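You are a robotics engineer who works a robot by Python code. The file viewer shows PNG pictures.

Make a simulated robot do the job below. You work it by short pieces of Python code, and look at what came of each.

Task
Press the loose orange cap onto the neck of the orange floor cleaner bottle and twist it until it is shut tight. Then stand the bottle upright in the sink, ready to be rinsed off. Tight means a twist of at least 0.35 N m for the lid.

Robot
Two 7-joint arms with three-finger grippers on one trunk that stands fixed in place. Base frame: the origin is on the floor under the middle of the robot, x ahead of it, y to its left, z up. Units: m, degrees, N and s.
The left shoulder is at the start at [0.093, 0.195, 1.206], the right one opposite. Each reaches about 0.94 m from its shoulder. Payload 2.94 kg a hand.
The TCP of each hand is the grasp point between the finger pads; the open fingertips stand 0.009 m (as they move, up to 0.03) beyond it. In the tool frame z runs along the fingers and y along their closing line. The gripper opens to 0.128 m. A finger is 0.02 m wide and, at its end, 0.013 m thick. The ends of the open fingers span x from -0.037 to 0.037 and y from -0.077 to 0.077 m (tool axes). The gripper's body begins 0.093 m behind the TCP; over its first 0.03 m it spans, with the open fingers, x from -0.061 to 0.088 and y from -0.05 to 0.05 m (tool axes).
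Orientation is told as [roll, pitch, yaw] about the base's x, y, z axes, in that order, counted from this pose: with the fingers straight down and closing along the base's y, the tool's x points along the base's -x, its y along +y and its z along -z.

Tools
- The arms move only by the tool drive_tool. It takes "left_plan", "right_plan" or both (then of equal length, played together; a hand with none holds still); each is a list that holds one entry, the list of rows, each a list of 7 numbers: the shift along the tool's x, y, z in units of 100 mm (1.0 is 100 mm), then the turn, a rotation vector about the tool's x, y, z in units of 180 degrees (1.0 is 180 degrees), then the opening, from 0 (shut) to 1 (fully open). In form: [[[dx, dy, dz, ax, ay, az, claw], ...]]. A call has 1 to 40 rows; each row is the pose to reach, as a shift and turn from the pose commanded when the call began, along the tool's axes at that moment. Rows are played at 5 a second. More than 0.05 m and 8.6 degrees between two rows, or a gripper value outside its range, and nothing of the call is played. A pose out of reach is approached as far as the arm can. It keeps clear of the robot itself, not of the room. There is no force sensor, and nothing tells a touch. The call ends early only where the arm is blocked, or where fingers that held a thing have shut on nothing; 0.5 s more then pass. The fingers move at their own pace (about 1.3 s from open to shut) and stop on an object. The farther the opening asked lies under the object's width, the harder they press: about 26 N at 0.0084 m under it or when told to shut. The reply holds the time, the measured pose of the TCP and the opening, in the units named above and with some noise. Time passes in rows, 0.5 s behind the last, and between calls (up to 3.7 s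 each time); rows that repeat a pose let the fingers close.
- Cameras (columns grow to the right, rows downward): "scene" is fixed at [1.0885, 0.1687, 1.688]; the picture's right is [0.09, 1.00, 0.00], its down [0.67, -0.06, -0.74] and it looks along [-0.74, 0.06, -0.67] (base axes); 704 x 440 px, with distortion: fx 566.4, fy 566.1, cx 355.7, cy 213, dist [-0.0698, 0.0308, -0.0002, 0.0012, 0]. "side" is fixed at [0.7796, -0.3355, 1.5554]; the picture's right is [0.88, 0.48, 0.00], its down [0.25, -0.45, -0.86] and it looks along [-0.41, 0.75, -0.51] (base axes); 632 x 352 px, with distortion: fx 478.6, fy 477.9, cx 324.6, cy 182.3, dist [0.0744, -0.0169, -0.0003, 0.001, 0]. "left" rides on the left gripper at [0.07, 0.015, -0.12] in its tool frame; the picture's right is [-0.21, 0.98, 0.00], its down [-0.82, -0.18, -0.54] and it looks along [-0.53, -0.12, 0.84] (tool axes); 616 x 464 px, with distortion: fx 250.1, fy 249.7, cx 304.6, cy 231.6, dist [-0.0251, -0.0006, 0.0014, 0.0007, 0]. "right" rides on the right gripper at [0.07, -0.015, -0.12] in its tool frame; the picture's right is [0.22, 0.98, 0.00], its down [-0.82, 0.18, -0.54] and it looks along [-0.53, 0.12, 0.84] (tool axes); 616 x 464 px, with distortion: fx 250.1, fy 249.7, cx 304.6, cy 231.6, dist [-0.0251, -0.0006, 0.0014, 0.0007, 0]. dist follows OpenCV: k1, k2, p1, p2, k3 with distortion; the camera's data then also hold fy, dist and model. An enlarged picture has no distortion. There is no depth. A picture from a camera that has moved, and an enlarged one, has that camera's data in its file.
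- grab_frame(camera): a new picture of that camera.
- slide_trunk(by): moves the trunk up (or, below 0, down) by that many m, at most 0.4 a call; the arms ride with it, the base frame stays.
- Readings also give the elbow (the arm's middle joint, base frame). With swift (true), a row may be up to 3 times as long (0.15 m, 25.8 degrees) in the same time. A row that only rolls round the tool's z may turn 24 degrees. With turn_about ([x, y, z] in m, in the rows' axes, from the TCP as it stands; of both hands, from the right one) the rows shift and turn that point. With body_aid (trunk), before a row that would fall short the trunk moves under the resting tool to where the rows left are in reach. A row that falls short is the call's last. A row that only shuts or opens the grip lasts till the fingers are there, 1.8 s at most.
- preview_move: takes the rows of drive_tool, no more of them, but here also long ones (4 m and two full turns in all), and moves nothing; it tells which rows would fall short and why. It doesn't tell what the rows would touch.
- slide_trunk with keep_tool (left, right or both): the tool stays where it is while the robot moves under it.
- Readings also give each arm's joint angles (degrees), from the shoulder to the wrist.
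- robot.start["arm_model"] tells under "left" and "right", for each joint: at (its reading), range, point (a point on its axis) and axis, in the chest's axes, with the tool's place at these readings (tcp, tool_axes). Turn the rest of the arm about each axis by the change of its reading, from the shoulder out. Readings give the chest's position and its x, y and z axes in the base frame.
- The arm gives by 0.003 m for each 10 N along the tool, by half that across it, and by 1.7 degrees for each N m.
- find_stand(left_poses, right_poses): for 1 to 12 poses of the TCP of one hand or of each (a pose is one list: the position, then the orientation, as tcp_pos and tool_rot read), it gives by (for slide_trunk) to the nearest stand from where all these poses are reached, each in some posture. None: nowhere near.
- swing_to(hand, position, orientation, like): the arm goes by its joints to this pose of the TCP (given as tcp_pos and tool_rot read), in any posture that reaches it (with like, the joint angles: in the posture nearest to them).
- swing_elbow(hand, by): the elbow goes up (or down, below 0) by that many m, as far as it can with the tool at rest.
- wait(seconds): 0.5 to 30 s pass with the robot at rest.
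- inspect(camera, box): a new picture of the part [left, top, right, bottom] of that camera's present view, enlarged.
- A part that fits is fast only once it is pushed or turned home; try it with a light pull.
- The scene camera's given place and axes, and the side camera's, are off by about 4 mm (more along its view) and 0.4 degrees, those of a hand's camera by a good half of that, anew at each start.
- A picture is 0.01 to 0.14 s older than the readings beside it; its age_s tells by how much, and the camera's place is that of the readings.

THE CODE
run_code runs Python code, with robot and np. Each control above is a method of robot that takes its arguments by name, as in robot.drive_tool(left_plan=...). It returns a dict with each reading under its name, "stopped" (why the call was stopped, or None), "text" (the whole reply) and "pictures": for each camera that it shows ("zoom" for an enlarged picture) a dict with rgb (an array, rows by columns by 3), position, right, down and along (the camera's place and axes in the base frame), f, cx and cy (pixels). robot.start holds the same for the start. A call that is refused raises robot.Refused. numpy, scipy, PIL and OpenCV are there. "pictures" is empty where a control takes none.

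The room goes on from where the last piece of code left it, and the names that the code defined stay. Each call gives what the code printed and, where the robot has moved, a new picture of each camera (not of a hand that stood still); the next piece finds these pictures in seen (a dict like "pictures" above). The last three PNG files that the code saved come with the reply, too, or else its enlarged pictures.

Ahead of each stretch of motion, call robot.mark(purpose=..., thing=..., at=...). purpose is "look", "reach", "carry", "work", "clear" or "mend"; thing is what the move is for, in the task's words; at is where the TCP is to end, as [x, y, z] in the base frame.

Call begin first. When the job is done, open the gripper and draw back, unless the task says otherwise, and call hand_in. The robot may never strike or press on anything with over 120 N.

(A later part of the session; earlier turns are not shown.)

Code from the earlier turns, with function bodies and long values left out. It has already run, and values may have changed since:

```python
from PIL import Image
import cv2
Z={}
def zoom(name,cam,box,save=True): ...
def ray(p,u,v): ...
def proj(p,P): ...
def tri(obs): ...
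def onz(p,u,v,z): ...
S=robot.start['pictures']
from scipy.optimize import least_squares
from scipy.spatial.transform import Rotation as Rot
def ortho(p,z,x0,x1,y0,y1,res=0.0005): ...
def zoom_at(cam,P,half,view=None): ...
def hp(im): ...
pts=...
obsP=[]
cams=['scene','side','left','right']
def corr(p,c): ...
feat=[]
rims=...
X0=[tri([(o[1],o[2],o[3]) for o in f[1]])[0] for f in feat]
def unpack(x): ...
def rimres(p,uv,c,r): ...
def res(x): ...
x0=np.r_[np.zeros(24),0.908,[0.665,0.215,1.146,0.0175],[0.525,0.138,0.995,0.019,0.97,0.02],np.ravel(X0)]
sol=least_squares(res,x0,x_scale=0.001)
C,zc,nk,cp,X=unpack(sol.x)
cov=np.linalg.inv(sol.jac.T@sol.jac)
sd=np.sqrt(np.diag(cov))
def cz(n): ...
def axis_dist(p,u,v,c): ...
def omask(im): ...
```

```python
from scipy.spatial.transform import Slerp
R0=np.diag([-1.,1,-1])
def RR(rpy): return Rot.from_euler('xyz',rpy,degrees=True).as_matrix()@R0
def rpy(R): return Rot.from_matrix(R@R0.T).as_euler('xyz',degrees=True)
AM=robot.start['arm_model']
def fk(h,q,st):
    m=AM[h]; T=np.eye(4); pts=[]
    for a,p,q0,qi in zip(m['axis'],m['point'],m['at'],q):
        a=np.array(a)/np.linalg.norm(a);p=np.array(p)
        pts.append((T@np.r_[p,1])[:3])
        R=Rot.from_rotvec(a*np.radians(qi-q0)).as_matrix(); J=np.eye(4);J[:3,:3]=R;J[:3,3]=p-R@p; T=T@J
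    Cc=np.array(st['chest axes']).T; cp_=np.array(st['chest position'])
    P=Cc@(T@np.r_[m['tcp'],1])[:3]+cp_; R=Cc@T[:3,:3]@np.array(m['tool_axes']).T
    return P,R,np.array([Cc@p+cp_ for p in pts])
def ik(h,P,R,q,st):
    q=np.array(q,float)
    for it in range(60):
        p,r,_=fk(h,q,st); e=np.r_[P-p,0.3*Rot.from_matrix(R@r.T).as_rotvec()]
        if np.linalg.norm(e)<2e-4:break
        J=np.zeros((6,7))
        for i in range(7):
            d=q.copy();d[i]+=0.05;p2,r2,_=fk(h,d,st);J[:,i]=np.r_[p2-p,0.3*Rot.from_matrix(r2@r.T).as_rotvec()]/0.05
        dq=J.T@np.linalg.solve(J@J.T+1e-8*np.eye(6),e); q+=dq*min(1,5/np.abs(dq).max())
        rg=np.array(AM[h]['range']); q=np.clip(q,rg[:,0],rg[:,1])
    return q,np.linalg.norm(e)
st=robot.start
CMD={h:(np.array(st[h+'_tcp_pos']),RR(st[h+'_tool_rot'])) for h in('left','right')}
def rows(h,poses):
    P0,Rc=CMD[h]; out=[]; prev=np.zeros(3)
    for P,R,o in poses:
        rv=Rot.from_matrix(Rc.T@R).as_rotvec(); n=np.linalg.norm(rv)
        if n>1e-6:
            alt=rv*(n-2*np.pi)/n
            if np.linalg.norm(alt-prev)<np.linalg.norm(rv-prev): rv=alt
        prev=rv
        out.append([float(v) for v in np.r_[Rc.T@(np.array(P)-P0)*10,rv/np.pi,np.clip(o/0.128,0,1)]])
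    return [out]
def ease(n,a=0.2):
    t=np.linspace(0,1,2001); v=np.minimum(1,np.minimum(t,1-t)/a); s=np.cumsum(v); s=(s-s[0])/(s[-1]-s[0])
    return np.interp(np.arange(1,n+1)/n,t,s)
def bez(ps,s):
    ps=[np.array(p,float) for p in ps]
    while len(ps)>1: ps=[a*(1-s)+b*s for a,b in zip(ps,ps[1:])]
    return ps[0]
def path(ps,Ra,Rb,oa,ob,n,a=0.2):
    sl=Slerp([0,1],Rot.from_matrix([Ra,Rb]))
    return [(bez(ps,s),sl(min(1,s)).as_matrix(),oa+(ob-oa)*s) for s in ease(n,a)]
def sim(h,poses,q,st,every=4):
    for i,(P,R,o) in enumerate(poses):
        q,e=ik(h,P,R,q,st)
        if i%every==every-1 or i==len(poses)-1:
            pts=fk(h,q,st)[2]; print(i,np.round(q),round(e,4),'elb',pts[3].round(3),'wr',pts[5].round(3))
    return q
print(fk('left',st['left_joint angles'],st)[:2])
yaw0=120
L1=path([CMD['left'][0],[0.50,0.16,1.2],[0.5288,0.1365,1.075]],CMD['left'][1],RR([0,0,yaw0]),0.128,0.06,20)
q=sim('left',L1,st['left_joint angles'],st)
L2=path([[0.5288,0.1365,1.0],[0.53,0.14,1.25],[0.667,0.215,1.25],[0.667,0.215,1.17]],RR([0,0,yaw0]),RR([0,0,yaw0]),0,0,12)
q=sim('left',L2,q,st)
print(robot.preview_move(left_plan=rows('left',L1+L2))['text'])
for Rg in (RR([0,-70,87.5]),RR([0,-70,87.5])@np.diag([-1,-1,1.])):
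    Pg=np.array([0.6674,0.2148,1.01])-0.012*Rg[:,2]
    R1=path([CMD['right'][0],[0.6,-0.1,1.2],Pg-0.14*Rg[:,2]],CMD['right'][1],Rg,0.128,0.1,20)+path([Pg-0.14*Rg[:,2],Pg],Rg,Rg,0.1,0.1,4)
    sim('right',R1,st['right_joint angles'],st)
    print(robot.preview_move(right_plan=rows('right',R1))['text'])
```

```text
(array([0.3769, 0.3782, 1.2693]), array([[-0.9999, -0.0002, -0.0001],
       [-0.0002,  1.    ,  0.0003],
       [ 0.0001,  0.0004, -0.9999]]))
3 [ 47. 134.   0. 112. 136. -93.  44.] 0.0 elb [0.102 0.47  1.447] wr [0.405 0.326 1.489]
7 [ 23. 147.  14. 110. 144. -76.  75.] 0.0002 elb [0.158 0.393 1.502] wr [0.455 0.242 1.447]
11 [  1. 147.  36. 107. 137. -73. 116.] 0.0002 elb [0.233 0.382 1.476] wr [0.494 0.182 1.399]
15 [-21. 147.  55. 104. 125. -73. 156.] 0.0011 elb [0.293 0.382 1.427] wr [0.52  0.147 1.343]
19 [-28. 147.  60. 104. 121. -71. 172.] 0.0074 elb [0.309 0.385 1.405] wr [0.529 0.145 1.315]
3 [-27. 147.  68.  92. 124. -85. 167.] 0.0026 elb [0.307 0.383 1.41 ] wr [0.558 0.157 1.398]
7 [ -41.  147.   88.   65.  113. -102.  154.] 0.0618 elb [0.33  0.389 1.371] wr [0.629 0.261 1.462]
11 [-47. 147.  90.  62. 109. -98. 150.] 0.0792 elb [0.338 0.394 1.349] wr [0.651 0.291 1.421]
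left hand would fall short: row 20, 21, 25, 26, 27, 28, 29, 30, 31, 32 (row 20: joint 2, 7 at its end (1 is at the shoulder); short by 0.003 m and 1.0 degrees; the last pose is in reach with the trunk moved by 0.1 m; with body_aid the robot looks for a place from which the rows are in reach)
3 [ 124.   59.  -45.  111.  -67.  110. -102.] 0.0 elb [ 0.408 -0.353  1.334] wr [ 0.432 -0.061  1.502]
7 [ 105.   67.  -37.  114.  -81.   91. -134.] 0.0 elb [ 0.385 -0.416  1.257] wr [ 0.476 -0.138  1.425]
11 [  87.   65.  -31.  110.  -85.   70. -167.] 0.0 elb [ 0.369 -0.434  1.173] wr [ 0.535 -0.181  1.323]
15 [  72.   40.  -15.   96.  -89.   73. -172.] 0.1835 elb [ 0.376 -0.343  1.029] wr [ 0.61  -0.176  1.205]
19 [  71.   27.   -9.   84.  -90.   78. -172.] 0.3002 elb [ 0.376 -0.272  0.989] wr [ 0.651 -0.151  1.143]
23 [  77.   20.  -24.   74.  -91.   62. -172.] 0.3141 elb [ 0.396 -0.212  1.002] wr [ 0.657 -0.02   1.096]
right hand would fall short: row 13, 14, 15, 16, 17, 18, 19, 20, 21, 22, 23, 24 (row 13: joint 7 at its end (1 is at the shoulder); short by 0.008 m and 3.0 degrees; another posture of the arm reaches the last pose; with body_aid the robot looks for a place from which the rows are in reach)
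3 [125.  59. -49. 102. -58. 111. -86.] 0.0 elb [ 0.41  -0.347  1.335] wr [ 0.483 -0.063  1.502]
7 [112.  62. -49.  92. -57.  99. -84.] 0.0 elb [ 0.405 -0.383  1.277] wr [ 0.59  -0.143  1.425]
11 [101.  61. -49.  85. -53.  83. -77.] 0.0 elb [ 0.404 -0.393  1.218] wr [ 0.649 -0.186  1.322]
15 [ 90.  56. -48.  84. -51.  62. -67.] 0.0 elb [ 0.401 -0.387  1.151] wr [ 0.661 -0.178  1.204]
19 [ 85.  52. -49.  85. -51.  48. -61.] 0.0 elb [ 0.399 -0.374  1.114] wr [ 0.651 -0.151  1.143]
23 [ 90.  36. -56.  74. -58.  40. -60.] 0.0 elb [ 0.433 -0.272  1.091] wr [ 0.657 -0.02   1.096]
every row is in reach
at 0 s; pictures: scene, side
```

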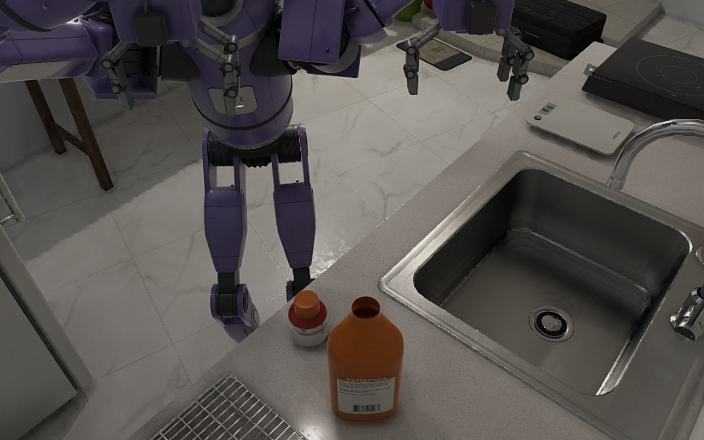

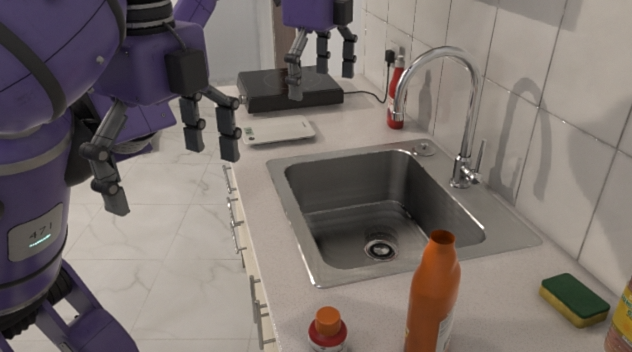

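```python
def ik_elb(h,P,R,q,st,ez):
    rg=np.array(AM[h]['range'],float)
    def f(q):
        p,r,pts=fk(h,q,st); return np.r_[P-p,0.3*Rot.from_matrix(R@r.T).as_rotvec(),0.2*(pts[3,2]-ez)]
    s=least_squares(f,np.clip(q,rg[:,0]+.1,rg[:,1]-.1),bounds=(rg[:,0],rg[:,1]))
    return s.x,np.linalg.norm(s.fun)
for name,P in(('pre',[0.50,0.14,1.12]),('cap',[0.5288,0.1365,1.005]),('above',[0.667,0.215,1.21]),('neck',[0.667,0.215,1.16]),('lift',[0.55,0.35,1.21]),('sinkup',[0.42,0.48,1.21]),('sink',[0.42,0.48,0.99])):
    for ez in(1.25,1.3,1.35,1.4):
        q,e=ik_elb('left',np.array(P),RR([0,0,0]),[110,50,-45,90,125,-100,60],st,ez)
        print(name,ez,q.round(),round(e,4),fk('left',q,st)[2][3].round(3))
```

```text
pre 1.25 [ 103.   70.  -48.  116.  103. -108.   72.] 0.0 [0.372 0.433 1.25 ]
pre 1.3 [115.  75. -64. 116. 107. -98.  69.] 0.0 [0.356 0.44  1.3  ]
pre 1.35 [130.  78. -83. 116. 111. -89.  66.] 0.0 [0.339 0.436 1.35 ]
pre 1.4 [ 146.   77. -104.  116.  116.  -81.   63.] 0.0 [0.321 0.423 1.4  ]
cap 1.25 [105.  71. -70. 114.  95. -88.  67.] 0.0 [0.371 0.435 1.25 ]
cap 1.3 [118.  73. -87. 114.  99. -79.  66.] 0.0 [0.367 0.427 1.3  ]
cap 1.35 [ 132.   72. -106.  114.  104.  -70.   64.] 0.0 [0.363 0.41  1.35 ]
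cap 1.4 [ 146.   68. -124.  114.  111.  -60.   61.] 0.0 [0.358 0.382 1.4  ]
above 1.25 [ 118.   62.  -55.   70.   92. -115.   37.] 0.0105 [0.406 0.375 1.301]
above 1.3 [ 119.   62.  -56.   70.   93. -115.   37.] 0.0009 [0.406 0.374 1.304]
above 1.35 [ 130.   65.  -78.   70.  105. -106.   36.] 0.0 [0.388 0.377 1.35 ]
above 1.4 [ 143.   65. -102.   70.  118.  -96.   32.] 0.0 [0.369 0.366 1.4  ]
neck 1.25 [ 109.   61.  -48.   75.   87. -115.   39.] 0.0014 [0.41  0.382 1.257]
neck 1.3 [ 118.   65.  -65.   75.   97. -106.   38.] 0.0 [0.396 0.391 1.3  ]
neck 1.35 [130.  67. -88.  75. 108. -97.  36.] 0.0 [0.381 0.388 1.35 ]
neck 1.4 [ 144.   66. -111.   75.  120.  -87.   32.] 0.0 [0.367 0.37  1.4  ]
lift 1.25 [ 105.   88.  -46.   93.  103. -115.   35.] 0.0096 [0.284 0.497 1.296]
lift 1.3 [ 106.   89.  -48.   93.  103. -115.   35.] 0.0 [0.284 0.496 1.3  ]
lift 1.35 [ 132.   93.  -82.   93.  110. -105.   32.] 0.0 [0.261 0.493 1.35 ]
lift 1.4 [ 161.   91. -120.   93.  116.  -96.   27.] 0.0 [0.242 0.479 1.4  ]
sinkup 1.25 [ 167.  118. -112.  103.  104. -115.   18.] 0.0095 [0.124 0.546 1.296]
sinkup 1.3 [ 163.  118. -109.  103.  105. -115.   18.] 0.0 [0.124 0.545 1.3  ]
sinkup 1.35 [  95.  120.  -50.  102.  115. -105.   14.] 0.0 [0.101 0.532 1.35 ]
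sinkup 1.4 [ 66. 128. -31. 101. 123. -95.   9.] 0.0 [0.087 0.505 1.4  ]
sink 1.25 [-17.  95.  41. 110.  96. -86.  19.] 0.0 [0.093 0.561 1.25 ]
sink 1.3 [-49. 101.  66. 109. 100. -77.  18.] 0.0 [0.098 0.551 1.3  ]
sink 1.35 [-66. 101.  80. 108. 101. -74.  17.] 0.0068 [0.101 0.547 1.316]
sink 1.4 [-66. 101.  80. 108. 101. -74.  17.] 0.0168 [0.101 0.547 1.316]
at 0 s; pictures: none, as the robot has not moved
```

```python
yawg=75
Ppre=np.array([0.522,0.14,1.10])
qL,e=ik_elb('left',Ppre,RR([0,0,yawg]),[125,75,-85,110,108,-88,140],st,1.34);print(qL.round(1),e)
q0=np.array(st['left_joint angles'])
for s in np.linspace(0,1,11):
    P,R,pts=fk('left',q0+(qL-q0)*s,st);print(round(s,1),P.round(3),rpy(R).round(),pts[3].round(3))
Rg=RR([0,-72,87.5])@np.diag([-1,-1,1.])
Pg=np.array([0.6674,0.2148,1.005])-0.010*Rg[:,2]
Pst=Pg-0.26*Rg[:,2]
print(Pg,Pst,rpy(Rg),np.degrees(Rot.from_matrix(CMD['right'][1].T@Rg).magnitude()))
R1=path([CMD['right'][0],[0.56,-0.08,1.2],Pst],CMD['right'][1],Rg,0.128,0.11,21,0.15)
sim('right',R1,st['right_joint angles'],st)
print(robot.preview_move(right_plan=rows('right',R1+path([Pst,Pg],Rg,Rg,0.11,0.11,8)))['text'])
```

```text
[127.3  75.7 -84.1 113.  108.4 -88.  139.4] 3.1944379895412784e-14
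0.0 [0.377 0.378 1.269] [0. 0. 0.] [0.073 0.493 1.418]
0.1 [0.394 0.379 1.244] [-4.  0. 10.] [0.089 0.512 1.39 ]
0.2 [0.413 0.372 1.218] [-7.  2. 19.] [0.111 0.525 1.364]
0.3 [0.433 0.356 1.194] [-9.  5. 28.] [0.137 0.533 1.342]
0.4 [0.453 0.333 1.172] [-9.  7. 35.] [0.168 0.534 1.324]
0.5 [0.471 0.304 1.153] [-8.  9. 42.] [0.201 0.53  1.312]
0.6 [0.487 0.271 1.138] [-6. 10. 49.] [0.235 0.52  1.305]
0.7 [0.5   0.237 1.125] [-3. 10. 56.] [0.268 0.504 1.305]
0.8 [0.51  0.202 1.115] [-1.  8. 62.] [0.299 0.484 1.311]
0.9 [0.517 0.169 1.106] [ 0.  4. 69.] [0.327 0.459 1.323]
1.0 [0.522 0.14  1.1  ] [-0. -0. 75.] [0.35 0.43 1.34]
[0.667  0.2053 1.0081] [ 0.6562 -0.0417  1.0884] [  0.   72.  -92.5] 111.89454687001083
3 [124.  59. -49. 103. -57. 110. -84.] 0.0 elb [ 0.409 -0.35   1.334] wr [ 0.48  -0.065  1.499]
7 [112.  65. -48.  96. -55.  99. -82.] 0.0 elb [ 0.397 -0.395  1.281] wr [ 0.567 -0.147  1.432]
11 [101.  67. -47.  90. -50.  86. -79.] 0.0 elb [ 0.383 -0.421  1.231] wr [ 0.623 -0.215  1.346]
15 [ 89.  66. -45.  86. -44.  72. -74.] 0.0 elb [ 0.369 -0.436  1.181] wr [ 0.647 -0.258  1.248]
19 [ 80.  64. -44.  85. -40.  57. -70.] 0.0 elb [ 0.357 -0.438  1.137] wr [ 0.647 -0.268  1.166]
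20 [ 80.  64. -44.  85. -39.  56. -70.] 0.0 elb [ 0.356 -0.438  1.135] wr [ 0.646 -0.268  1.162]
every row is in reach
at 0 s; pictures: scene, side
```

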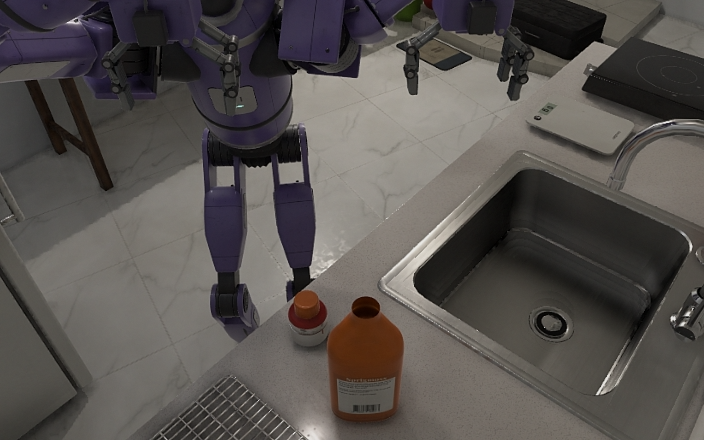

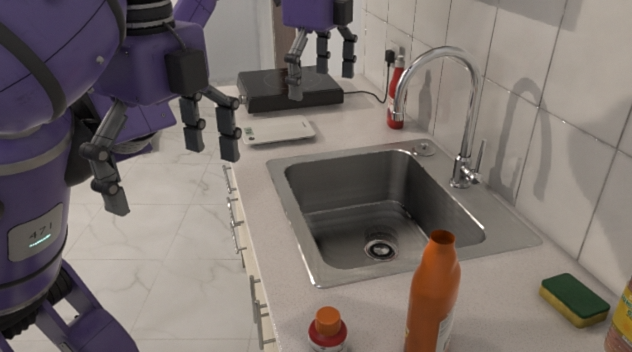

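```python
def go(left=None,right=None,quiet=False,**kw):
    global st
    a={}
    if left is not None: a['left_plan']=rows('left',left)
    if right is not None: a['right_plan']=rows('right',right)
    r=robot.drive_tool(**a,**kw); st=r
    for h,p in(('left',left),('right',right)):
        if p is not None: CMD[h]=(np.array(p[-1][0],float),np.array(p[-1][1]))
    if not quiet or r['stopped']: print(r['text'])
    return r
Pst=Pg-0.23*Rg[:,2]
robot.mark(purpose='reach',thing='orange floor cleaner bottle',at=Pst.tolist())
r=go(right=path([CMD['right'][0],[0.56,-0.04,1.2],Pst],CMD['right'][1],Rg,0.128,0.105,17,0.15))
if not r['stopped']:
    robot.mark(purpose='reach',thing='loose orange cap',at=Ppre.tolist())
    st=robot.swing_to(hand='left',position=Ppre.tolist(),orientation=[0,0,yawg],like=qL.tolist())
    print(st['text'])
    CMD['left']=(Ppre.copy(),RR([0,0,yawg]))
```

```text
clock: 3.9
left_tcp_pos: [0.3749, 0.3774, 1.2691]
left_tool_rot: [0.0, 0.0, 0.0]
left_opening: 0.1279
left_joint angles: [66.6, 130.7, -15.6, 110.4, 132.0, -101.8, 24.8]
left_elbow: [0.071, 0.4917, 1.4183]
right_tcp_pos: [0.6573, -0.0139, 1.0791]
right_tool_rot: [0.2, 71.9, -92.3]
right_opening: 0.1057
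right_joint angles: [87.2, 64.7, -56.8, 85.8, -31.3, 50.1, -75.2]
right_elbow: [0.3692, -0.4319, 1.1615]
right joints allow a turn about the tool's z of: [30.0, -110.0]
trunk travel left (down, up): [-0.422, 0.125]
chest position: [0.052, 0.0007, 1.2144]
chest axes: [[0.8904, 0.0, -0.4551], [0.0, 1.0, 0.0], [0.4551, 0.0, 0.8904]]
Traceback (most recent call last):
  File "code14", line 17, in <module>
    st=robot.swing_to(hand='left',position=Ppre.tolist(),orientation=[0,0,yawg],like=qL.tolist())
Refused: it found no way there; nothing moved
at 4 s; pictures: scene, right, side
```

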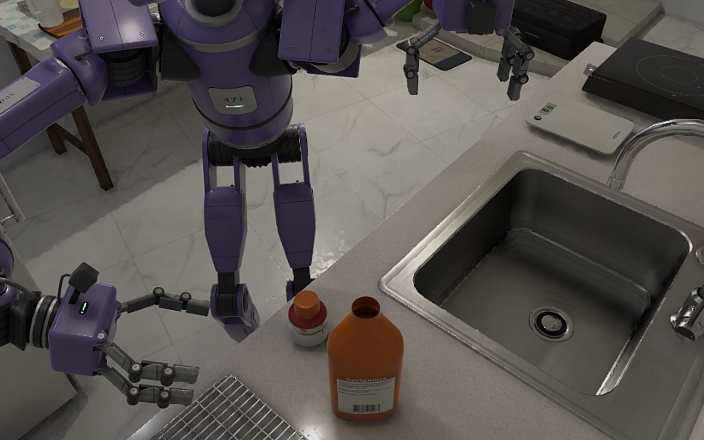

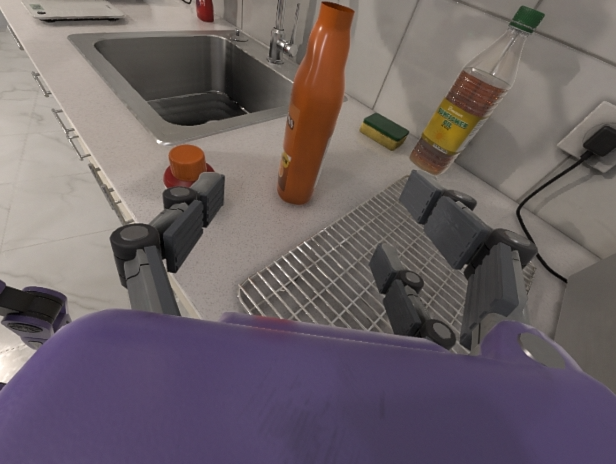

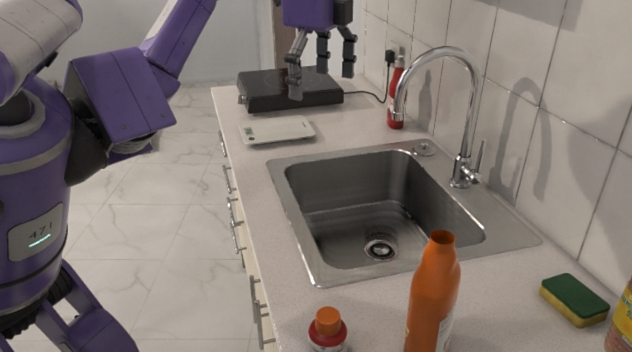

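```python
def pv(**k):
    try: return robot.preview_move(**k)['text']
    except robot.Refused as e: return 'REF '+str(e)
for h in('right','left'):
    for sg in(1,-1):
        print(h,sg,pv(**{h+'_plan':[[[0,0,0,0,0,sg*a/180,0.8] for a in range(10,300,10)]]})[-330:])
for yw in(0,40,75):
    Rl=RR([0,0,yw])
    L1=path([CMD['left'][0],[0.50,0.16,1.2],[0.5288,0.1365,1.005]],CMD['left'][1],Rl,0.128,0.06,16)
    L2=path([[0.5288,0.1365,1.005],[0.53,0.14,1.22],[0.667,0.215,1.24],[0.667,0.215,1.17]],Rl,Rl,0,0,12)
    print(yw,pv(left_plan=rows('left',L1+L2)))
LJ=[fk('left',q0+(qL-q0)*s,st)[:2]+(0.1,) for s in np.linspace(0,1,17)[1:]]
print('jointpath',pv(left_plan=rows('left',LJ+L2)))
```

```text
right 1 right hand would fall short: row 26, 27, 28, 29 (row 26: the arm would meet the robot's body; short by 0.001 m and 7.0 degrees; another posture of the arm reaches the last pose; with body_aid the robot looks for a place from which the rows are in reach)
right -1 right hand would fall short: row 13, 14, 15, 16, 17, 18, 19, 20, 21, 22, 23, 24, 25, 26, 27, 28, 29 (row 13: joint 7 at its end (1 is at the shoulder); short by 0.001 m and 9.0 degrees; another posture of the arm reaches the last pose; with body_aid the robot looks for a place from which the rows are in reach)
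left 1 left hand would fall short: row 22, 23, 24, 25, 26, 27, 28, 29 (row 22: joint 6, 7 at its end (1 is at the shoulder); short by 0.001 m and 12.0 degrees; another posture of the arm reaches the last pose; with body_aid the robot looks for a place from which the rows are in reach)
left -1 left hand would fall short: row 17, 18, 19, 20, 21, 22, 23, 24, 25, 26, 27, 28, 29 (row 17: joint 2, 7 at its end (1 is at the shoulder); short by 0.001 m and 9.0 degrees; another posture of the arm reaches the last pose; with body_aid the robot looks for a place from which the rows are in reach)
0 left hand would fall short: row 21, 22, 23, 24, 25, 26, 27, 28 (row 21: joint 2 at its end (1 is at the shoulder); short by 0.012 m and 0.0 degrees; the last pose is in reach with the trunk moved by 0.1 m; with body_aid the robot looks for a place from which the rows are in reach)
40 left hand would fall short: row 21, 22, 23, 24, 25, 26, 27, 28 (row 21: joint 2 at its end (1 is at the shoulder); short by 0.012 m and 0.0 degrees; the last pose is in reach with the trunk moved by 0.1 m; with body_aid the robot looks for a place from which the rows are in reach)
75 left hand would fall short: row 21, 22, 23, 24, 25, 26, 27, 28 (row 21: joint 2 at its end (1 is at the shoulder); short by 0.012 m and 0.0 degrees; the last pose is in reach with the trunk moved by 0.1 m; with body_aid the robot looks for a place from which the rows are in reach)
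jointpath left hand would fall short: row 22, 23, 24, 25, 26, 27, 28 (row 22: joint 2 at its end (1 is at the shoulder); short by 0.032 m and 0.0 degrees; the last pose is in reach with the trunk moved by 0.1 m; with body_aid the robot looks for a place from which the rows are in reach)
at 4 s; pictures: scene, side
```

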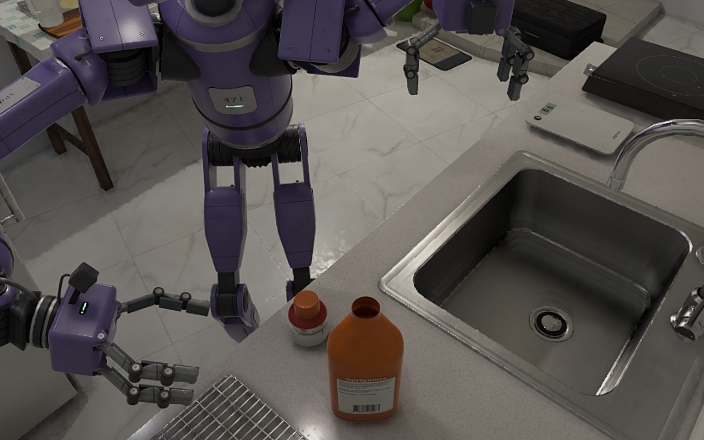

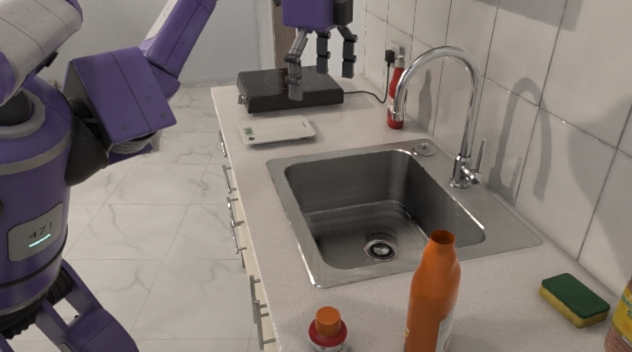

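```python
for P in([0.522,0.14,1.10,0,0,75],[0.522,0.14,1.10,0,0,0],[0.5288,0.1365,1.005,0,0,75],[0.667,0.215,1.17,0,0,0],[0.667,0.215,1.17,0,0,75],[0.667,0.215,1.17,0,0,130],[0.667,0.215,1.17,0,0,-90],[0.667,0.215,1.17,0,0,-170],[0.667,0.215,1.2,0,0,120],[0.46,0.48,0.99,0,0,-150]):
    try: print(P,robot.find_stand(left_poses=[P])['text'])
    except robot.Refused as e: print(P,e)
Rl=RR([0,0,60])
L2=path([[0.5288,0.1365,1.005],[0.53,0.14,1.2],[0.667,0.215,1.23],[0.667,0.215,1.17]],Rl,Rl,0,0,12)
for via in([0.6,0.45,1.25],[0.55,0.4,1.1],[0.45,0.4,1.0],[0.65,0.4,1.3],[0.5,0.3,1.35]):
    L1=path([CMD['left'][0],via,[0.5,0.15,1.15],[0.5288,0.1365,1.005]],CMD['left'][1],Rl,0.128,0.06,22)
    print(via,pv(left_plan=rows('left',L1+L2))[:200])
```

```text
[0.522, 0.14, 1.1, 0, 0, 75] by: 0.0
[0.522, 0.14, 1.1, 0, 0, 0] by: 0.0
[0.5288, 0.1365, 1.005, 0, 0, 75] by: 0.0
[0.667, 0.215, 1.17, 0, 0, 0] by: 0.1
[0.667, 0.215, 1.17, 0, 0, 75] by: 0.1
[0.667, 0.215, 1.17, 0, 0, 130] by: 0.1
[0.667, 0.215, 1.17, 0, 0, -90] by: 0.1
[0.667, 0.215, 1.17, 0, 0, -170] by: 0.1
[0.667, 0.215, 1.2, 0, 0, 120] by: None
[0.46, 0.48, 0.99, 0, 0, -150] by: 0.0
[0.6, 0.45, 1.25] left hand would fall short: row 27, 28, 29, 30, 31, 32, 33, 34 (row 27: joint 2 at its end (1 is at the shoulder); short by 0.004 m and 0.0 degrees; the last pose is in reach with the trunk moved by 0
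[0.55, 0.4, 1.1] left hand would fall short: row 27, 28, 29, 30, 31, 32, 33, 34 (row 27: joint 2 at its end (1 is at the shoulder); short by 0.004 m and 0.0 degrees; the last pose is in reach with the trunk moved by 0
[0.45, 0.4, 1.0] left hand would fall short: row 25, 26, 27, 28, 29, 30, 31, 32, 33, 34 (row 25: the arm would meet the robot's body; short by 0.011 m and 0.0 degrees; the last pose is in reach with the trunk moved by
[0.65, 0.4, 1.3] left hand would fall short: row 27, 28, 29, 30, 31, 32, 33, 34 (row 27: joint 2 at its end (1 is at the shoulder); short by 0.004 m and 0.0 degrees; the last pose is in reach with the trunk moved by 0
[0.5, 0.3, 1.35] left hand would fall short: row 27, 28, 29, 30, 31, 32, 33, 34 (row 27: joint 2 at its end (1 is at the shoulder); short by 0.004 m and 0.0 degrees; the last pose is in reach with the trunk moved by 0
at 4 s; pictures: scene, side
```

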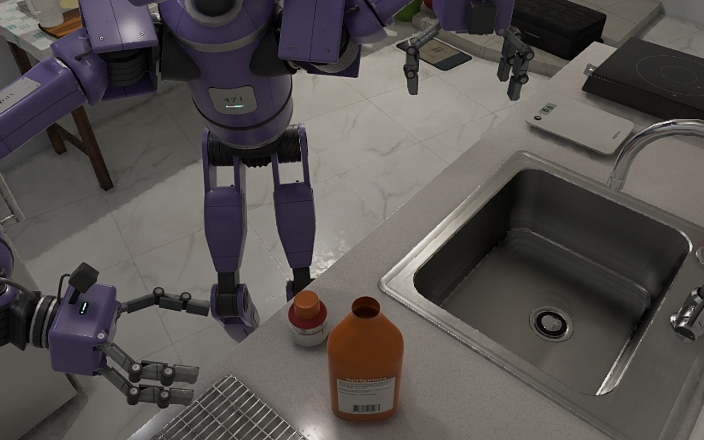

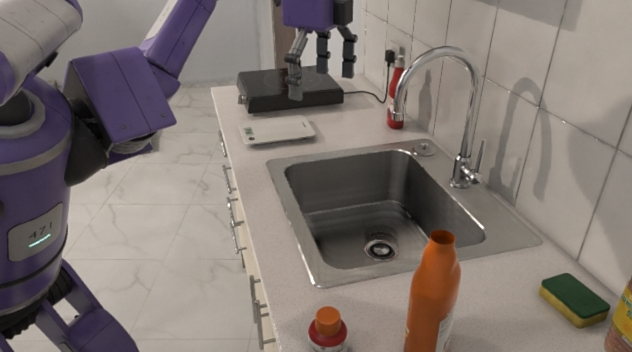

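```python
def fs(h,P):
    try: return robot.find_stand(**{h+'_poses':[P]})['text']
    except robot.Refused as e: return str(e)
for P in([0.667,-0.215,1.17,0,0,0],[0.667,-0.215,1.2,0,0,-120],[0.667,-0.215,1.25,0,0,0],[0.667,0.215,1.17,0,0,0],[0.667,0.215,1.17,0,0,120],[0.5288,0.1365,1.005,0,0,75],[0.46,0.45,0.99,0,0,0],[0.55,0.15,1.17,0,0,0]):
    print('R',P,fs('right',P))
for x in(0.45,0.5,0.55,0.6,0.65,0.7):
    print('L',x,[fs('left',[x,0.215,z,0,0,0]) for z in(1.1,1.17,1.2,1.25)])
print('L',fs('left',[0.4134,0.0141,1.2908,0,0,0]))
```

```text
R [0.667, -0.215, 1.17, 0, 0, 0] by: 0.1
R [0.667, -0.215, 1.2, 0, 0, -120] by: None
R [0.667, -0.215, 1.25, 0, 0, 0] by: None
R [0.667, 0.215, 1.17, 0, 0, 0] by: None
R [0.667, 0.215, 1.17, 0, 0, 120] by: None
R [0.5288, 0.1365, 1.005, 0, 0, 75] by: 0.1
R [0.46, 0.45, 0.99, 0, 0, 0] by: None
R [0.55, 0.15, 1.17, 0, 0, 0] by: None
L 0.45 ['by: 0.0', 'by: 0.0', 'by: 0.0', 'by: 0.0']
L 0.5 ['by: 0.0', 'by: 0.0', 'by: 0.0', 'by: 0.0']
L 0.55 ['by: 0.0', 'by: 0.0', 'by: 0.0', 'by: 0.0']
L 0.6 ['by: 0.0', 'by: 0.0', 'by: 0.0', 'by: 0.1']
L 0.65 ['by: 0.1', 'by: 0.1', 'by: 0.1', 'by: None']
L 0.7 ['by: 0.1', 'by: 0.1', 'by: 0.1', 'by: None']
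L by: None
at 4 s; pictures: scene, side
```

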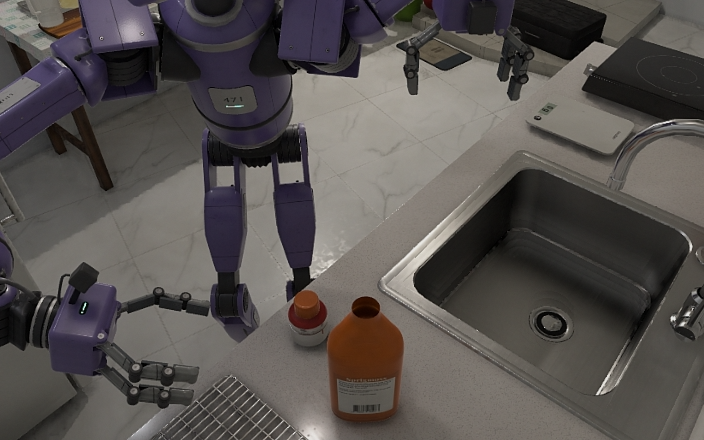

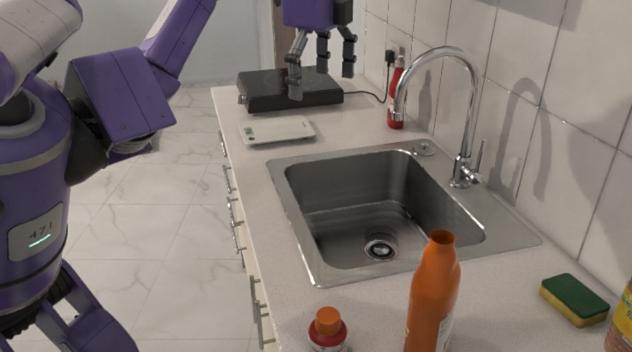

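```python
def pose6(P,R): return [float(v) for v in np.r_[P,rpy(R)]]
LP=[[0.667,0.215,1.16,0,0,y] for y in(120,60,0,-30,-90,-170)]+[[0.667,0.215,1.19,0,0,120]]
for t in(18,25,30):
    Rg_=RR([0,-90+t,87.5])@np.diag([-1,-1,1.]); Pg_=np.array([0.6674,0.2148,1.005])-0.010*Rg_[:,2]
    print(t,robot.find_stand(left_poses=LP,right_poses=[pose6(Pg_,Rg_)]*len(LP))['text'])
print([ (y,fs('left',[0.667,0.215,1.2,0,0,y])) for y in(130,100,75,30,0,-30,-90,-170)])
print([ (y,fs('left',[0.667,0.215,1.185,0,0,y])) for y in(130,100,75,30,0,-30,-90,-170)])
print(robot.find_stand(left_poses=[[0.667,0.215,1.17,0,0,120],[0.5288,0.1365,1.005,0,0,75],[0.46,0.48,0.99,0,0,-120],[0.46,0.48,1.2,0,0,-120]])['text'])
```

```text
18 by: None
25 by: None
30 by: None
[(130, 'by: None'), (100, 'by: 0.1'), (75, 'by: 0.1'), (30, 'by: 0.1'), (0, 'by: 0.1'), (-30, 'by: 0.1'), (-90, 'by: 0.1'), (-170, 'by: 0.1')]
[(130, 'by: None'), (100, 'by: 0.1'), (75, 'by: 0.1'), (30, 'by: 0.1'), (0, 'by: 0.1'), (-30, 'by: 0.1'), (-90, 'by: 0.1'), (-170, 'by: 0.1')]
by: 0.1
at 4 s; pictures: scene, side
```

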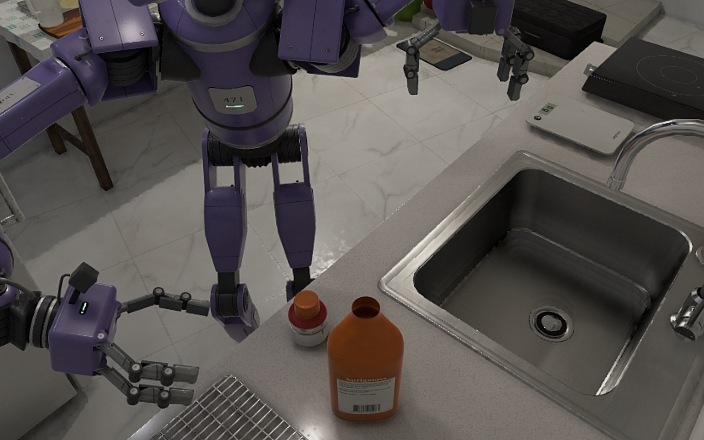

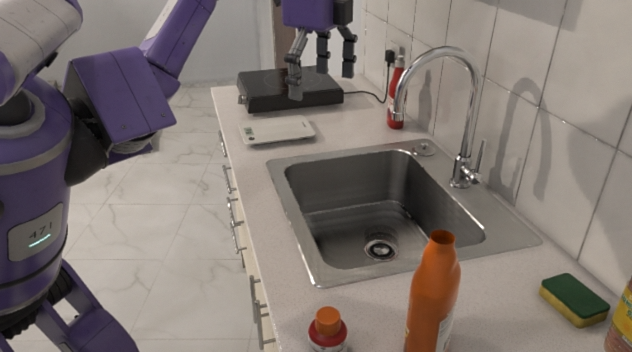

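```python
def rgrasp(t,z=1.005,hd=87.5,back=0.010):
    R=RR([0,-90+t,hd])@np.diag([-1,-1,1.]); return np.array([0.6674,0.2148,z])-back*R[:,2],R
def fs2(L,Rr): return robot.find_stand(left_poses=[L],right_poses=[Rr])['text'][4:]
for t,z in((18,1.005),(10,0.99),(30,1.0)):
    print(t,z,[fs2(L,pose6(*rgrasp(t,z))) for L in LP])
print('staged',[fs2(L,pose6(*CMD['right'])) for L in LP])
print('far left',fs('left',[0.6,0.5,1.17,0,0,0]),[fs2([0.6,0.5,1.17,0,0,0],pose6(*rgrasp(t))) for t in(10,18,30)])
```

```text
18 1.005 ['None', 'None', 'None', 'None', 'None', 'None', 'None']
10 0.99 ['None', 'None', 'None', 'None', 'None', 'None', 'None']
30 1.0 ['None', 'None', 'None', 'None', 'None', 'None', 'None']
staged ['0.1', '0.1', '0.1', '0.1', '0.1', '0.1', 'None']
far left by: 0.0 ['-0.1', '0.0', '0.0']
at 4 s; pictures: scene, side
```

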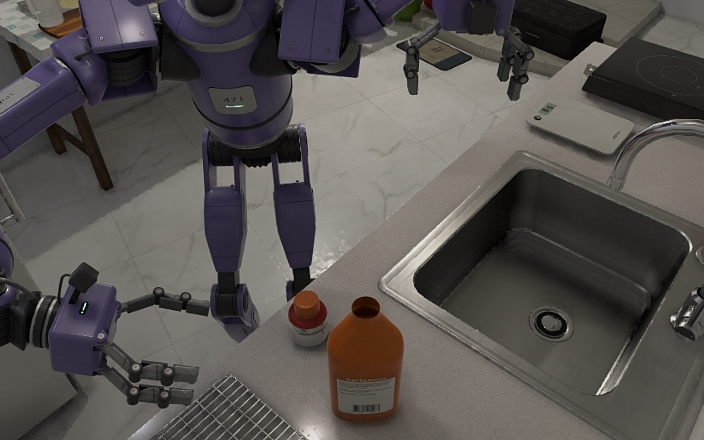

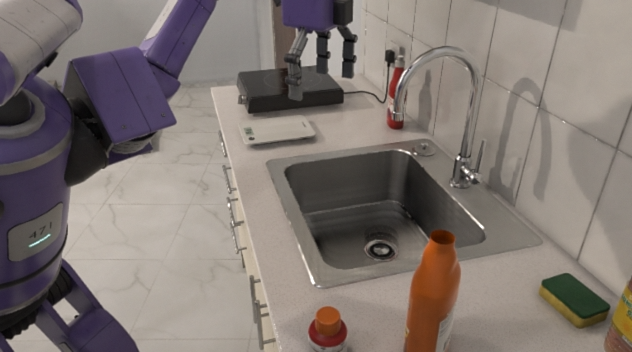

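```python
for L in([0.7,0.45,1.17,0,0,0],[0.65,0.45,1.24,0,0,0],[0.7,0.38,1.2,0,0,0]): print(L,fs('left',L))
Lf=[0.7,0.38,1.2,0,0,0]
import time
t0=time.time()
for hd in(87.5,75,60):
  for back in(0.01,0.035):
    print(hd,back,[(t,fs2(Lf,pose6(*rgrasp(t,1.02,hd,back))),fs('right',pose6(*rgrasp(t,1.02,hd,back)))[4:]) for t in(10,20,30,45)])
print(time.time()-t0)
```

```text
[0.7, 0.45, 1.17, 0, 0, 0] by: None
[0.65, 0.45, 1.24, 0, 0, 0] by: None
[0.7, 0.38, 1.2, 0, 0, 0] by: None
87.5 0.01 [(10, 'None', '-0.1'), (20, 'None', '-0.1'), (30, 'None', '-0.1'), (45, 'None', '0.0')]
87.5 0.035 [(10, 'None', '-0.1'), (20, 'None', '0.0'), (30, 'None', '-0.1'), (45, 'None', '0.0')]
75 0.01 [(10, 'None', '0.0'), (20, 'None', '0.0'), (30, 'None', '0.0'), (45, 'None', '0.0')]
75 0.035 [(10, 'None', '0.0'), (20, 'None', '0.0'), (30, 'None', '0.0'), (45, 'None', '0.0')]
60 0.01 [(10, 'None', '0.0'), (20, 'None', '0.0'), (30, 'None', '0.0'), (45, 'None', '0.0')]
60 0.035 [(10, 'None', '0.0'), (20, 'None', '0.0'), (30, 'None', '0.0'), (45, 'None', '0.0')]
3.8813960552215576
at 4 s; pictures: scene, side
```

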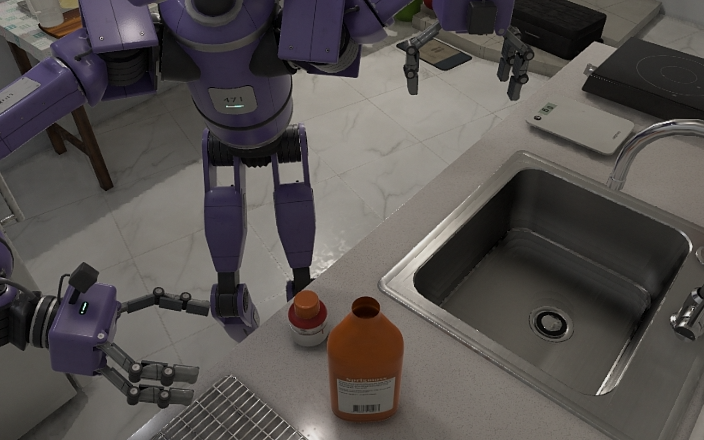

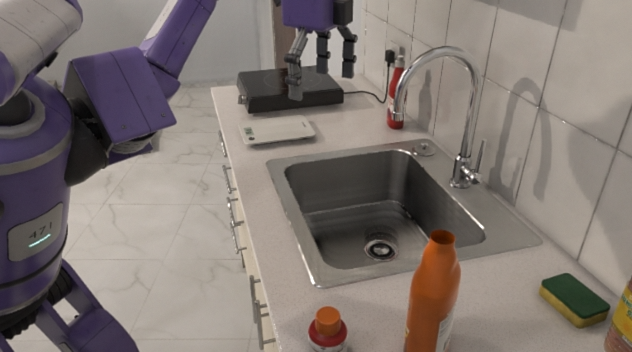

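```python
import re
def short(t):
    m=re.search(r'\(row (\d+): ([^;]*);( short by[^;]*)?',t); return 'ok' if 'every row' in t else (m.group(0) if m else t)
Pc,Rc=CMD['right']
for z in(1.2,1.17,1.14,1.11,1.08):
    A=path([Pc,[0.667,-0.215,z]],Rc,RR([0,0,0]),0.1,0.1,6,0.01)
    out=[]
    for sg in(1,-1):
        B=[(np.array([0.667,-0.215,z]),RR([0,0,sg*a]),0.1) for a in range(10,240,10)]
        out.append(short(pv(right_plan=rows('right',A+B))))
    print(z,out)
for dz in(0,0.05,0.1,0.125):
    print(dz,[(dx,short(pv(right_plan=rows('right',path([Pc,Pg+[dx,0,-dz]],Rc,Rg,0.1,0.1,10,0.01))))) for dx in(0,0.03,0.06)])
```

```text
1.2 ["(row 3: the arm would meet the robot's body; short by 0.019 m and 9.0 degrees", "(row 3: the arm would meet the robot's body; short by 0.019 m and 9.0 degrees"]
1.17 ["(row 3: the arm would meet the robot's body; short by 0.011 m and 6.0 degrees", "(row 3: the arm would meet the robot's body; short by 0.011 m and 6.0 degrees"]
1.14 ["(row 3: the arm would meet the robot's body; short by 0.005 m and 3.0 degrees", "(row 3: the arm would meet the robot's body; short by 0.005 m and 3.0 degrees"]
1.11 ["(row 4: the arm would meet the robot's body; short by 0.028 m and 16.0 degrees", "(row 4: the arm would meet the robot's body; short by 0.028 m and 16.0 degrees"]
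1.08 ["(row 4: the arm would meet the robot's body; short by 0.017 m and 9.0 degrees", "(row 4: the arm would meet the robot's body; short by 0.017 m and 9.0 degrees"]
0 [(0, 'ok'), (0.03, 'ok'), (0.06, 'ok')]
0.05 [(0, 'ok'), (0.03, 'ok'), (0.06, 'ok')]
0.1 [(0, 'ok'), (0.03, 'ok'), (0.06, 'ok')]
0.125 [(0, 'ok'), (0.03, 'ok'), (0.06, 'ok')]
at 4 s; pictures: scene, side
```

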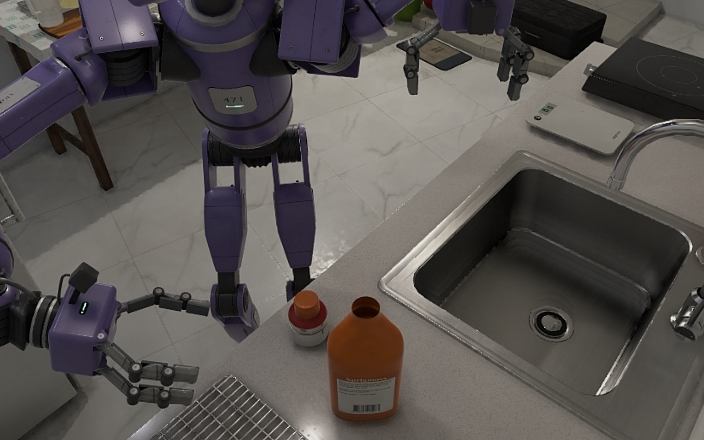

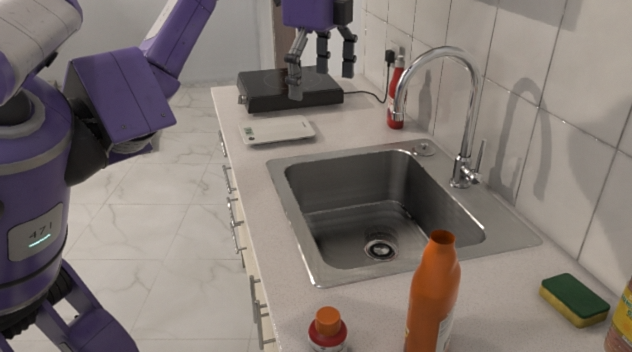

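```python
A=path([Pc,[0.667,-0.215,1.14]],Rc,RR([0,0,0]),0.1,0.1,20,0.01)
r=robot.preview_move(right_plan=rows('right',A)); print(r.keys(),r['text'])
sim('right',A,st['right_joint angles'],st,2)
# go back along the way it came, then forward
S0=(np.array(robot.start['right_tcp_pos']),RR([0,0,0]))
for z in(1.2,1.17,1.14,1.11,1.08,1.05,1.0):
    A=path([Pc,[0.5,-0.15,0.9]],Rc,RR([0,0,0]),0.1,0.1,6,0.01)+path([[0.5,-0.15,0.9],[0.667,-0.215,z]],RR([0,0,0]),RR([0,0,0]),0.1,0.1,10,0.01)
    out=[]
    for sg in(1,-1):
        B=[(np.array([0.667,-0.215,z]),RR([0,0,sg*a]),0.1) for a in range(10,240,10)]
        out.append(short(pv(right_plan=rows('right',A+B))))
    print(z,out)
zoom('sc_body','scene',[0,0,440,200]);zoom('sd_body','side',[0,0,300,200])
```

```text
dict_keys(['stopped', 'text', 'right hand would fall short', 'pictures']) right hand would fall short: row 10, 11, 12, 13, 14, 15, 16, 17, 18, 19, 20 (row 10: the arm would meet the robot's body; short by 0.004 m and 2.0 degrees; the last pose is in reach with the trunk moved by 0.05 m; with body_aid the robot looks for a place from which the rows are in reach)
1 [ 91.  64. -58.  80. -34.  61. -80.] 0.0 elb [ 0.38  -0.422  1.177] wr [ 0.67  -0.251  1.18 ]
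3 [ 96.  63. -59.  75. -38.  71. -86.] 0.0 elb [ 0.39  -0.411  1.194] wr [ 0.69  -0.257  1.21 ]
5 [100.  62. -60.  70. -42.  80. -92.] 0.0 elb [ 0.4   -0.399  1.21 ] wr [ 0.706 -0.259  1.239]
7 [104.  61. -62.  66. -47.  88. -99.] 0.0 elb [ 0.408 -0.387  1.227] wr [ 0.716 -0.257  1.268]
9 [ 108.   60.  -63.   64.  -52.   94. -107.] 0.0 elb [ 0.412 -0.378  1.244] wr [ 0.721 -0.251  1.295]
11 [ 111.   60.  -65.   63.  -58.   99. -114.] 0.0 elb [ 0.414 -0.373  1.259] wr [ 0.72  -0.244  1.319]
13 [ 114.   61.  -67.   64.  -64.  101. -122.] 0.0 elb [ 0.413 -0.372  1.272] wr [ 0.714 -0.235  1.34 ]
15 [ 116.   62.  -68.   67.  -69.  103. -129.] 0.0 elb [ 0.408 -0.376  1.284] wr [ 0.703 -0.227  1.357]
17 [ 117.   64.  -69.   72.  -75.  103. -135.] 0.0 elb [ 0.401 -0.384  1.295] wr [ 0.686 -0.22   1.37 ]
19 [ 118.   67.  -70.   77.  -81.  102. -141.] 0.0 elb [ 0.392 -0.395  1.302] wr [ 0.667 -0.215  1.378]
1.2 ["(row 13: the arm would meet the robot's body; short by 0.033 m and 0.0 degrees", "(row 13: the arm would meet the robot's body; short by 0.033 m and 0.0 degrees"]
1.17 ["(row 13: the arm would meet the robot's body; short by 0.032 m and 0.0 degrees", "(row 13: the arm would meet the robot's body; short by 0.032 m and 0.0 degrees"]
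1.14 ["(row 14: the arm would meet the robot's body; short by 0.029 m and 0.0 degrees", "(row 14: the arm would meet the robot's body; short by 0.029 m and 0.0 degrees"]
1.11 ["(row 15: the arm would meet the robot's body; short by 0.027 m and 0.0 degrees", "(row 15: the arm would meet the robot's body; short by 0.027 m and 0.0 degrees"]
1.08 ["(row 16: the arm would meet the robot's body; short by 0.021 m and 0.0 degrees", "(row 16: the arm would meet the robot's body; short by 0.021 m and 0.0 degrees"]
1.05 ["(row 16: the arm would meet the robot's body; short by 0.011 m and 0.0 degrees", "(row 16: the arm would meet the robot's body; short by 0.011 m and 0.0 degrees"]
1.0 ['(row 20: joint 7 at its end (1 is at the shoulder); short by 0.0 m and 8.0 degrees', 'ok']
sc_body {'f': 881.0, 'cx': 571.7, 'cy': 368.7} (442, 704, 3)
sd_body {'f': 847.1, 'cx': 577.1, 'cy': 319.6} (351, 632, 3)
at 4 s; pictures: scene, side, sc_body.png, sd_body.png
```

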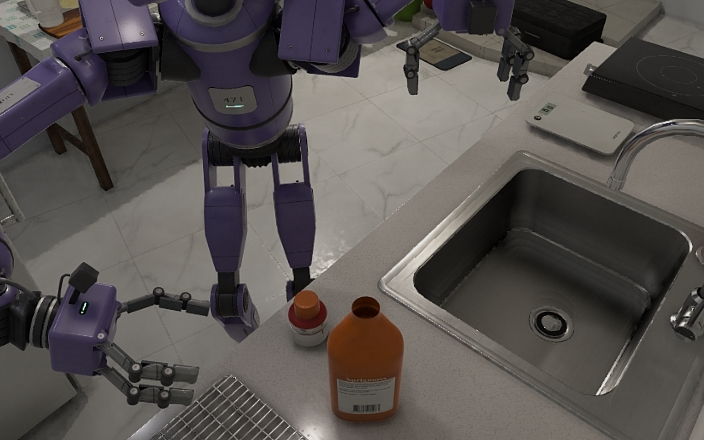

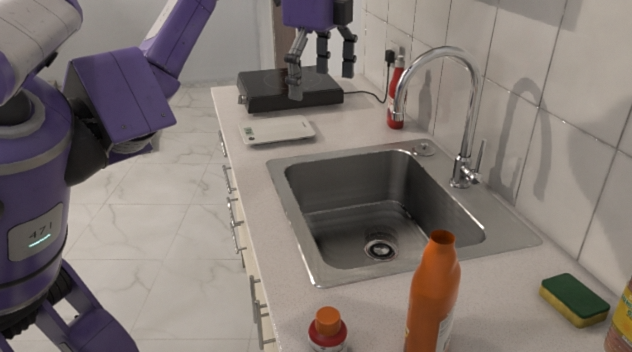

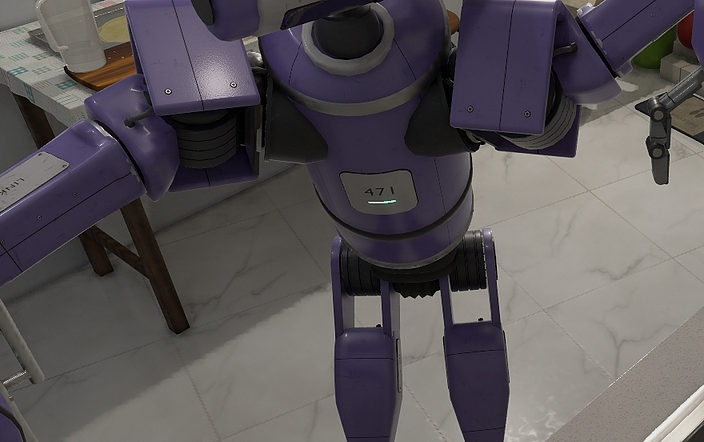

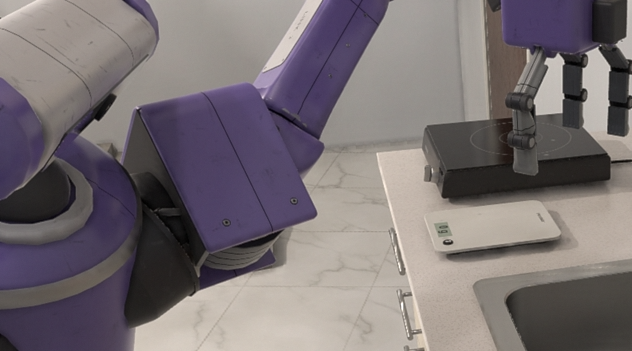

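```python
Lf=[0.667,0.215,1.17,0,0,0]
for x in np.arange(0.86,1.08,0.02):
    print(round(x,2),fs('right',[x,-0.25,1.15,0,-90,0]),fs2(Lf,[x,-0.25,1.25,0,-90,0]))
for hd in(87.5,80,70):
  for back in(0.01,0.035):
    print(hd,back,[(t,fs2(Lf,pose6(*rgrasp(t,1.015,hd,back)))) for t in(10,20,30,45)])
for x in np.arange(0.94,1.10,0.02):
    Rf=RR([0,-90,0])@np.diag([-1,-1,1.])
    print(round(x,2),pv(right_plan=rows('right',path([Pc,[x,-0.25,1.15]],Rc,Rf,0.1,0.1,6,0.01)))[:200])
```

```text
0.86 by: 0.0 0.1
0.88 by: 0.0 0.1
0.9 by: -0.1 0.1
0.92 by: -0.1 0.1
0.94 by: -0.1 0.1
0.96 by: -0.1 None
0.98 by: 0.0 None
1.0 by: None None
1.02 by: None None
1.04 by: None None
1.06 by: None None
1.08 by: None None
87.5 0.01 [(10, 'None'), (20, 'None'), (30, '0.1'), (45, '0.1')]
87.5 0.035 [(10, 'None'), (20, '0.1'), (30, '0.1'), (45, '0.1')]
80 0.01 [(10, '0.1'), (20, '0.1'), (30, '0.1'), (45, '0.1')]
80 0.035 [(10, '0.1'), (20, '0.1'), (30, '0.1'), (45, '0.1')]
70 0.01 [(10, '0.1'), (20, '0.1'), (30, '0.1'), (45, '0.1')]
70 0.035 [(10, '0.1'), (20, '0.1'), (30, '0.1'), (45, '0.1')]
0.94 every row is in reach
0.96 right hand would fall short: row 6 (row 6: joint 5 at its end (1 is at the shoulder); short by 0.008 m and 2.0 degrees; another posture of the arm reaches the last pose; with body_aid the robot looks 
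0.98 every row is in reach
1.0 every row is in reach
1.02 right hand would fall short: row 6 (row 6: the arm would meet the robot's body; short by 0.008 m and 2.0 degrees; no clear posture reaches the last pose from here; with body_aid the robot looks for a 
1.04 right hand would fall short: row 6 (row 6: the arm would meet the robot's body; short by 0.032 m and 6.0 degrees; no clear posture reaches the last pose from here; with body_aid the robot looks for a 
1.06 right hand would fall short: row 6 (row 6: the arm would meet the robot's body; short by 0.058 m and 11.0 degrees; no clear posture reaches the last pose from here; with body_aid the robot looks for a
1.08 right hand would fall short: row 5, 6 (row 5: the arm would meet the robot's body; short by 0.008 m and 1.0 degrees; no clear posture reaches the last pose from here; with body_aid the robot looks for
1.1 right hand would fall short: row 5, 6 (row 5: the arm would meet the robot's body; short by 0.033 m and 6.0 degrees; no clear posture reaches the last pose from here; with body_aid the robot looks for
at 4 s; pictures: scene, side
```

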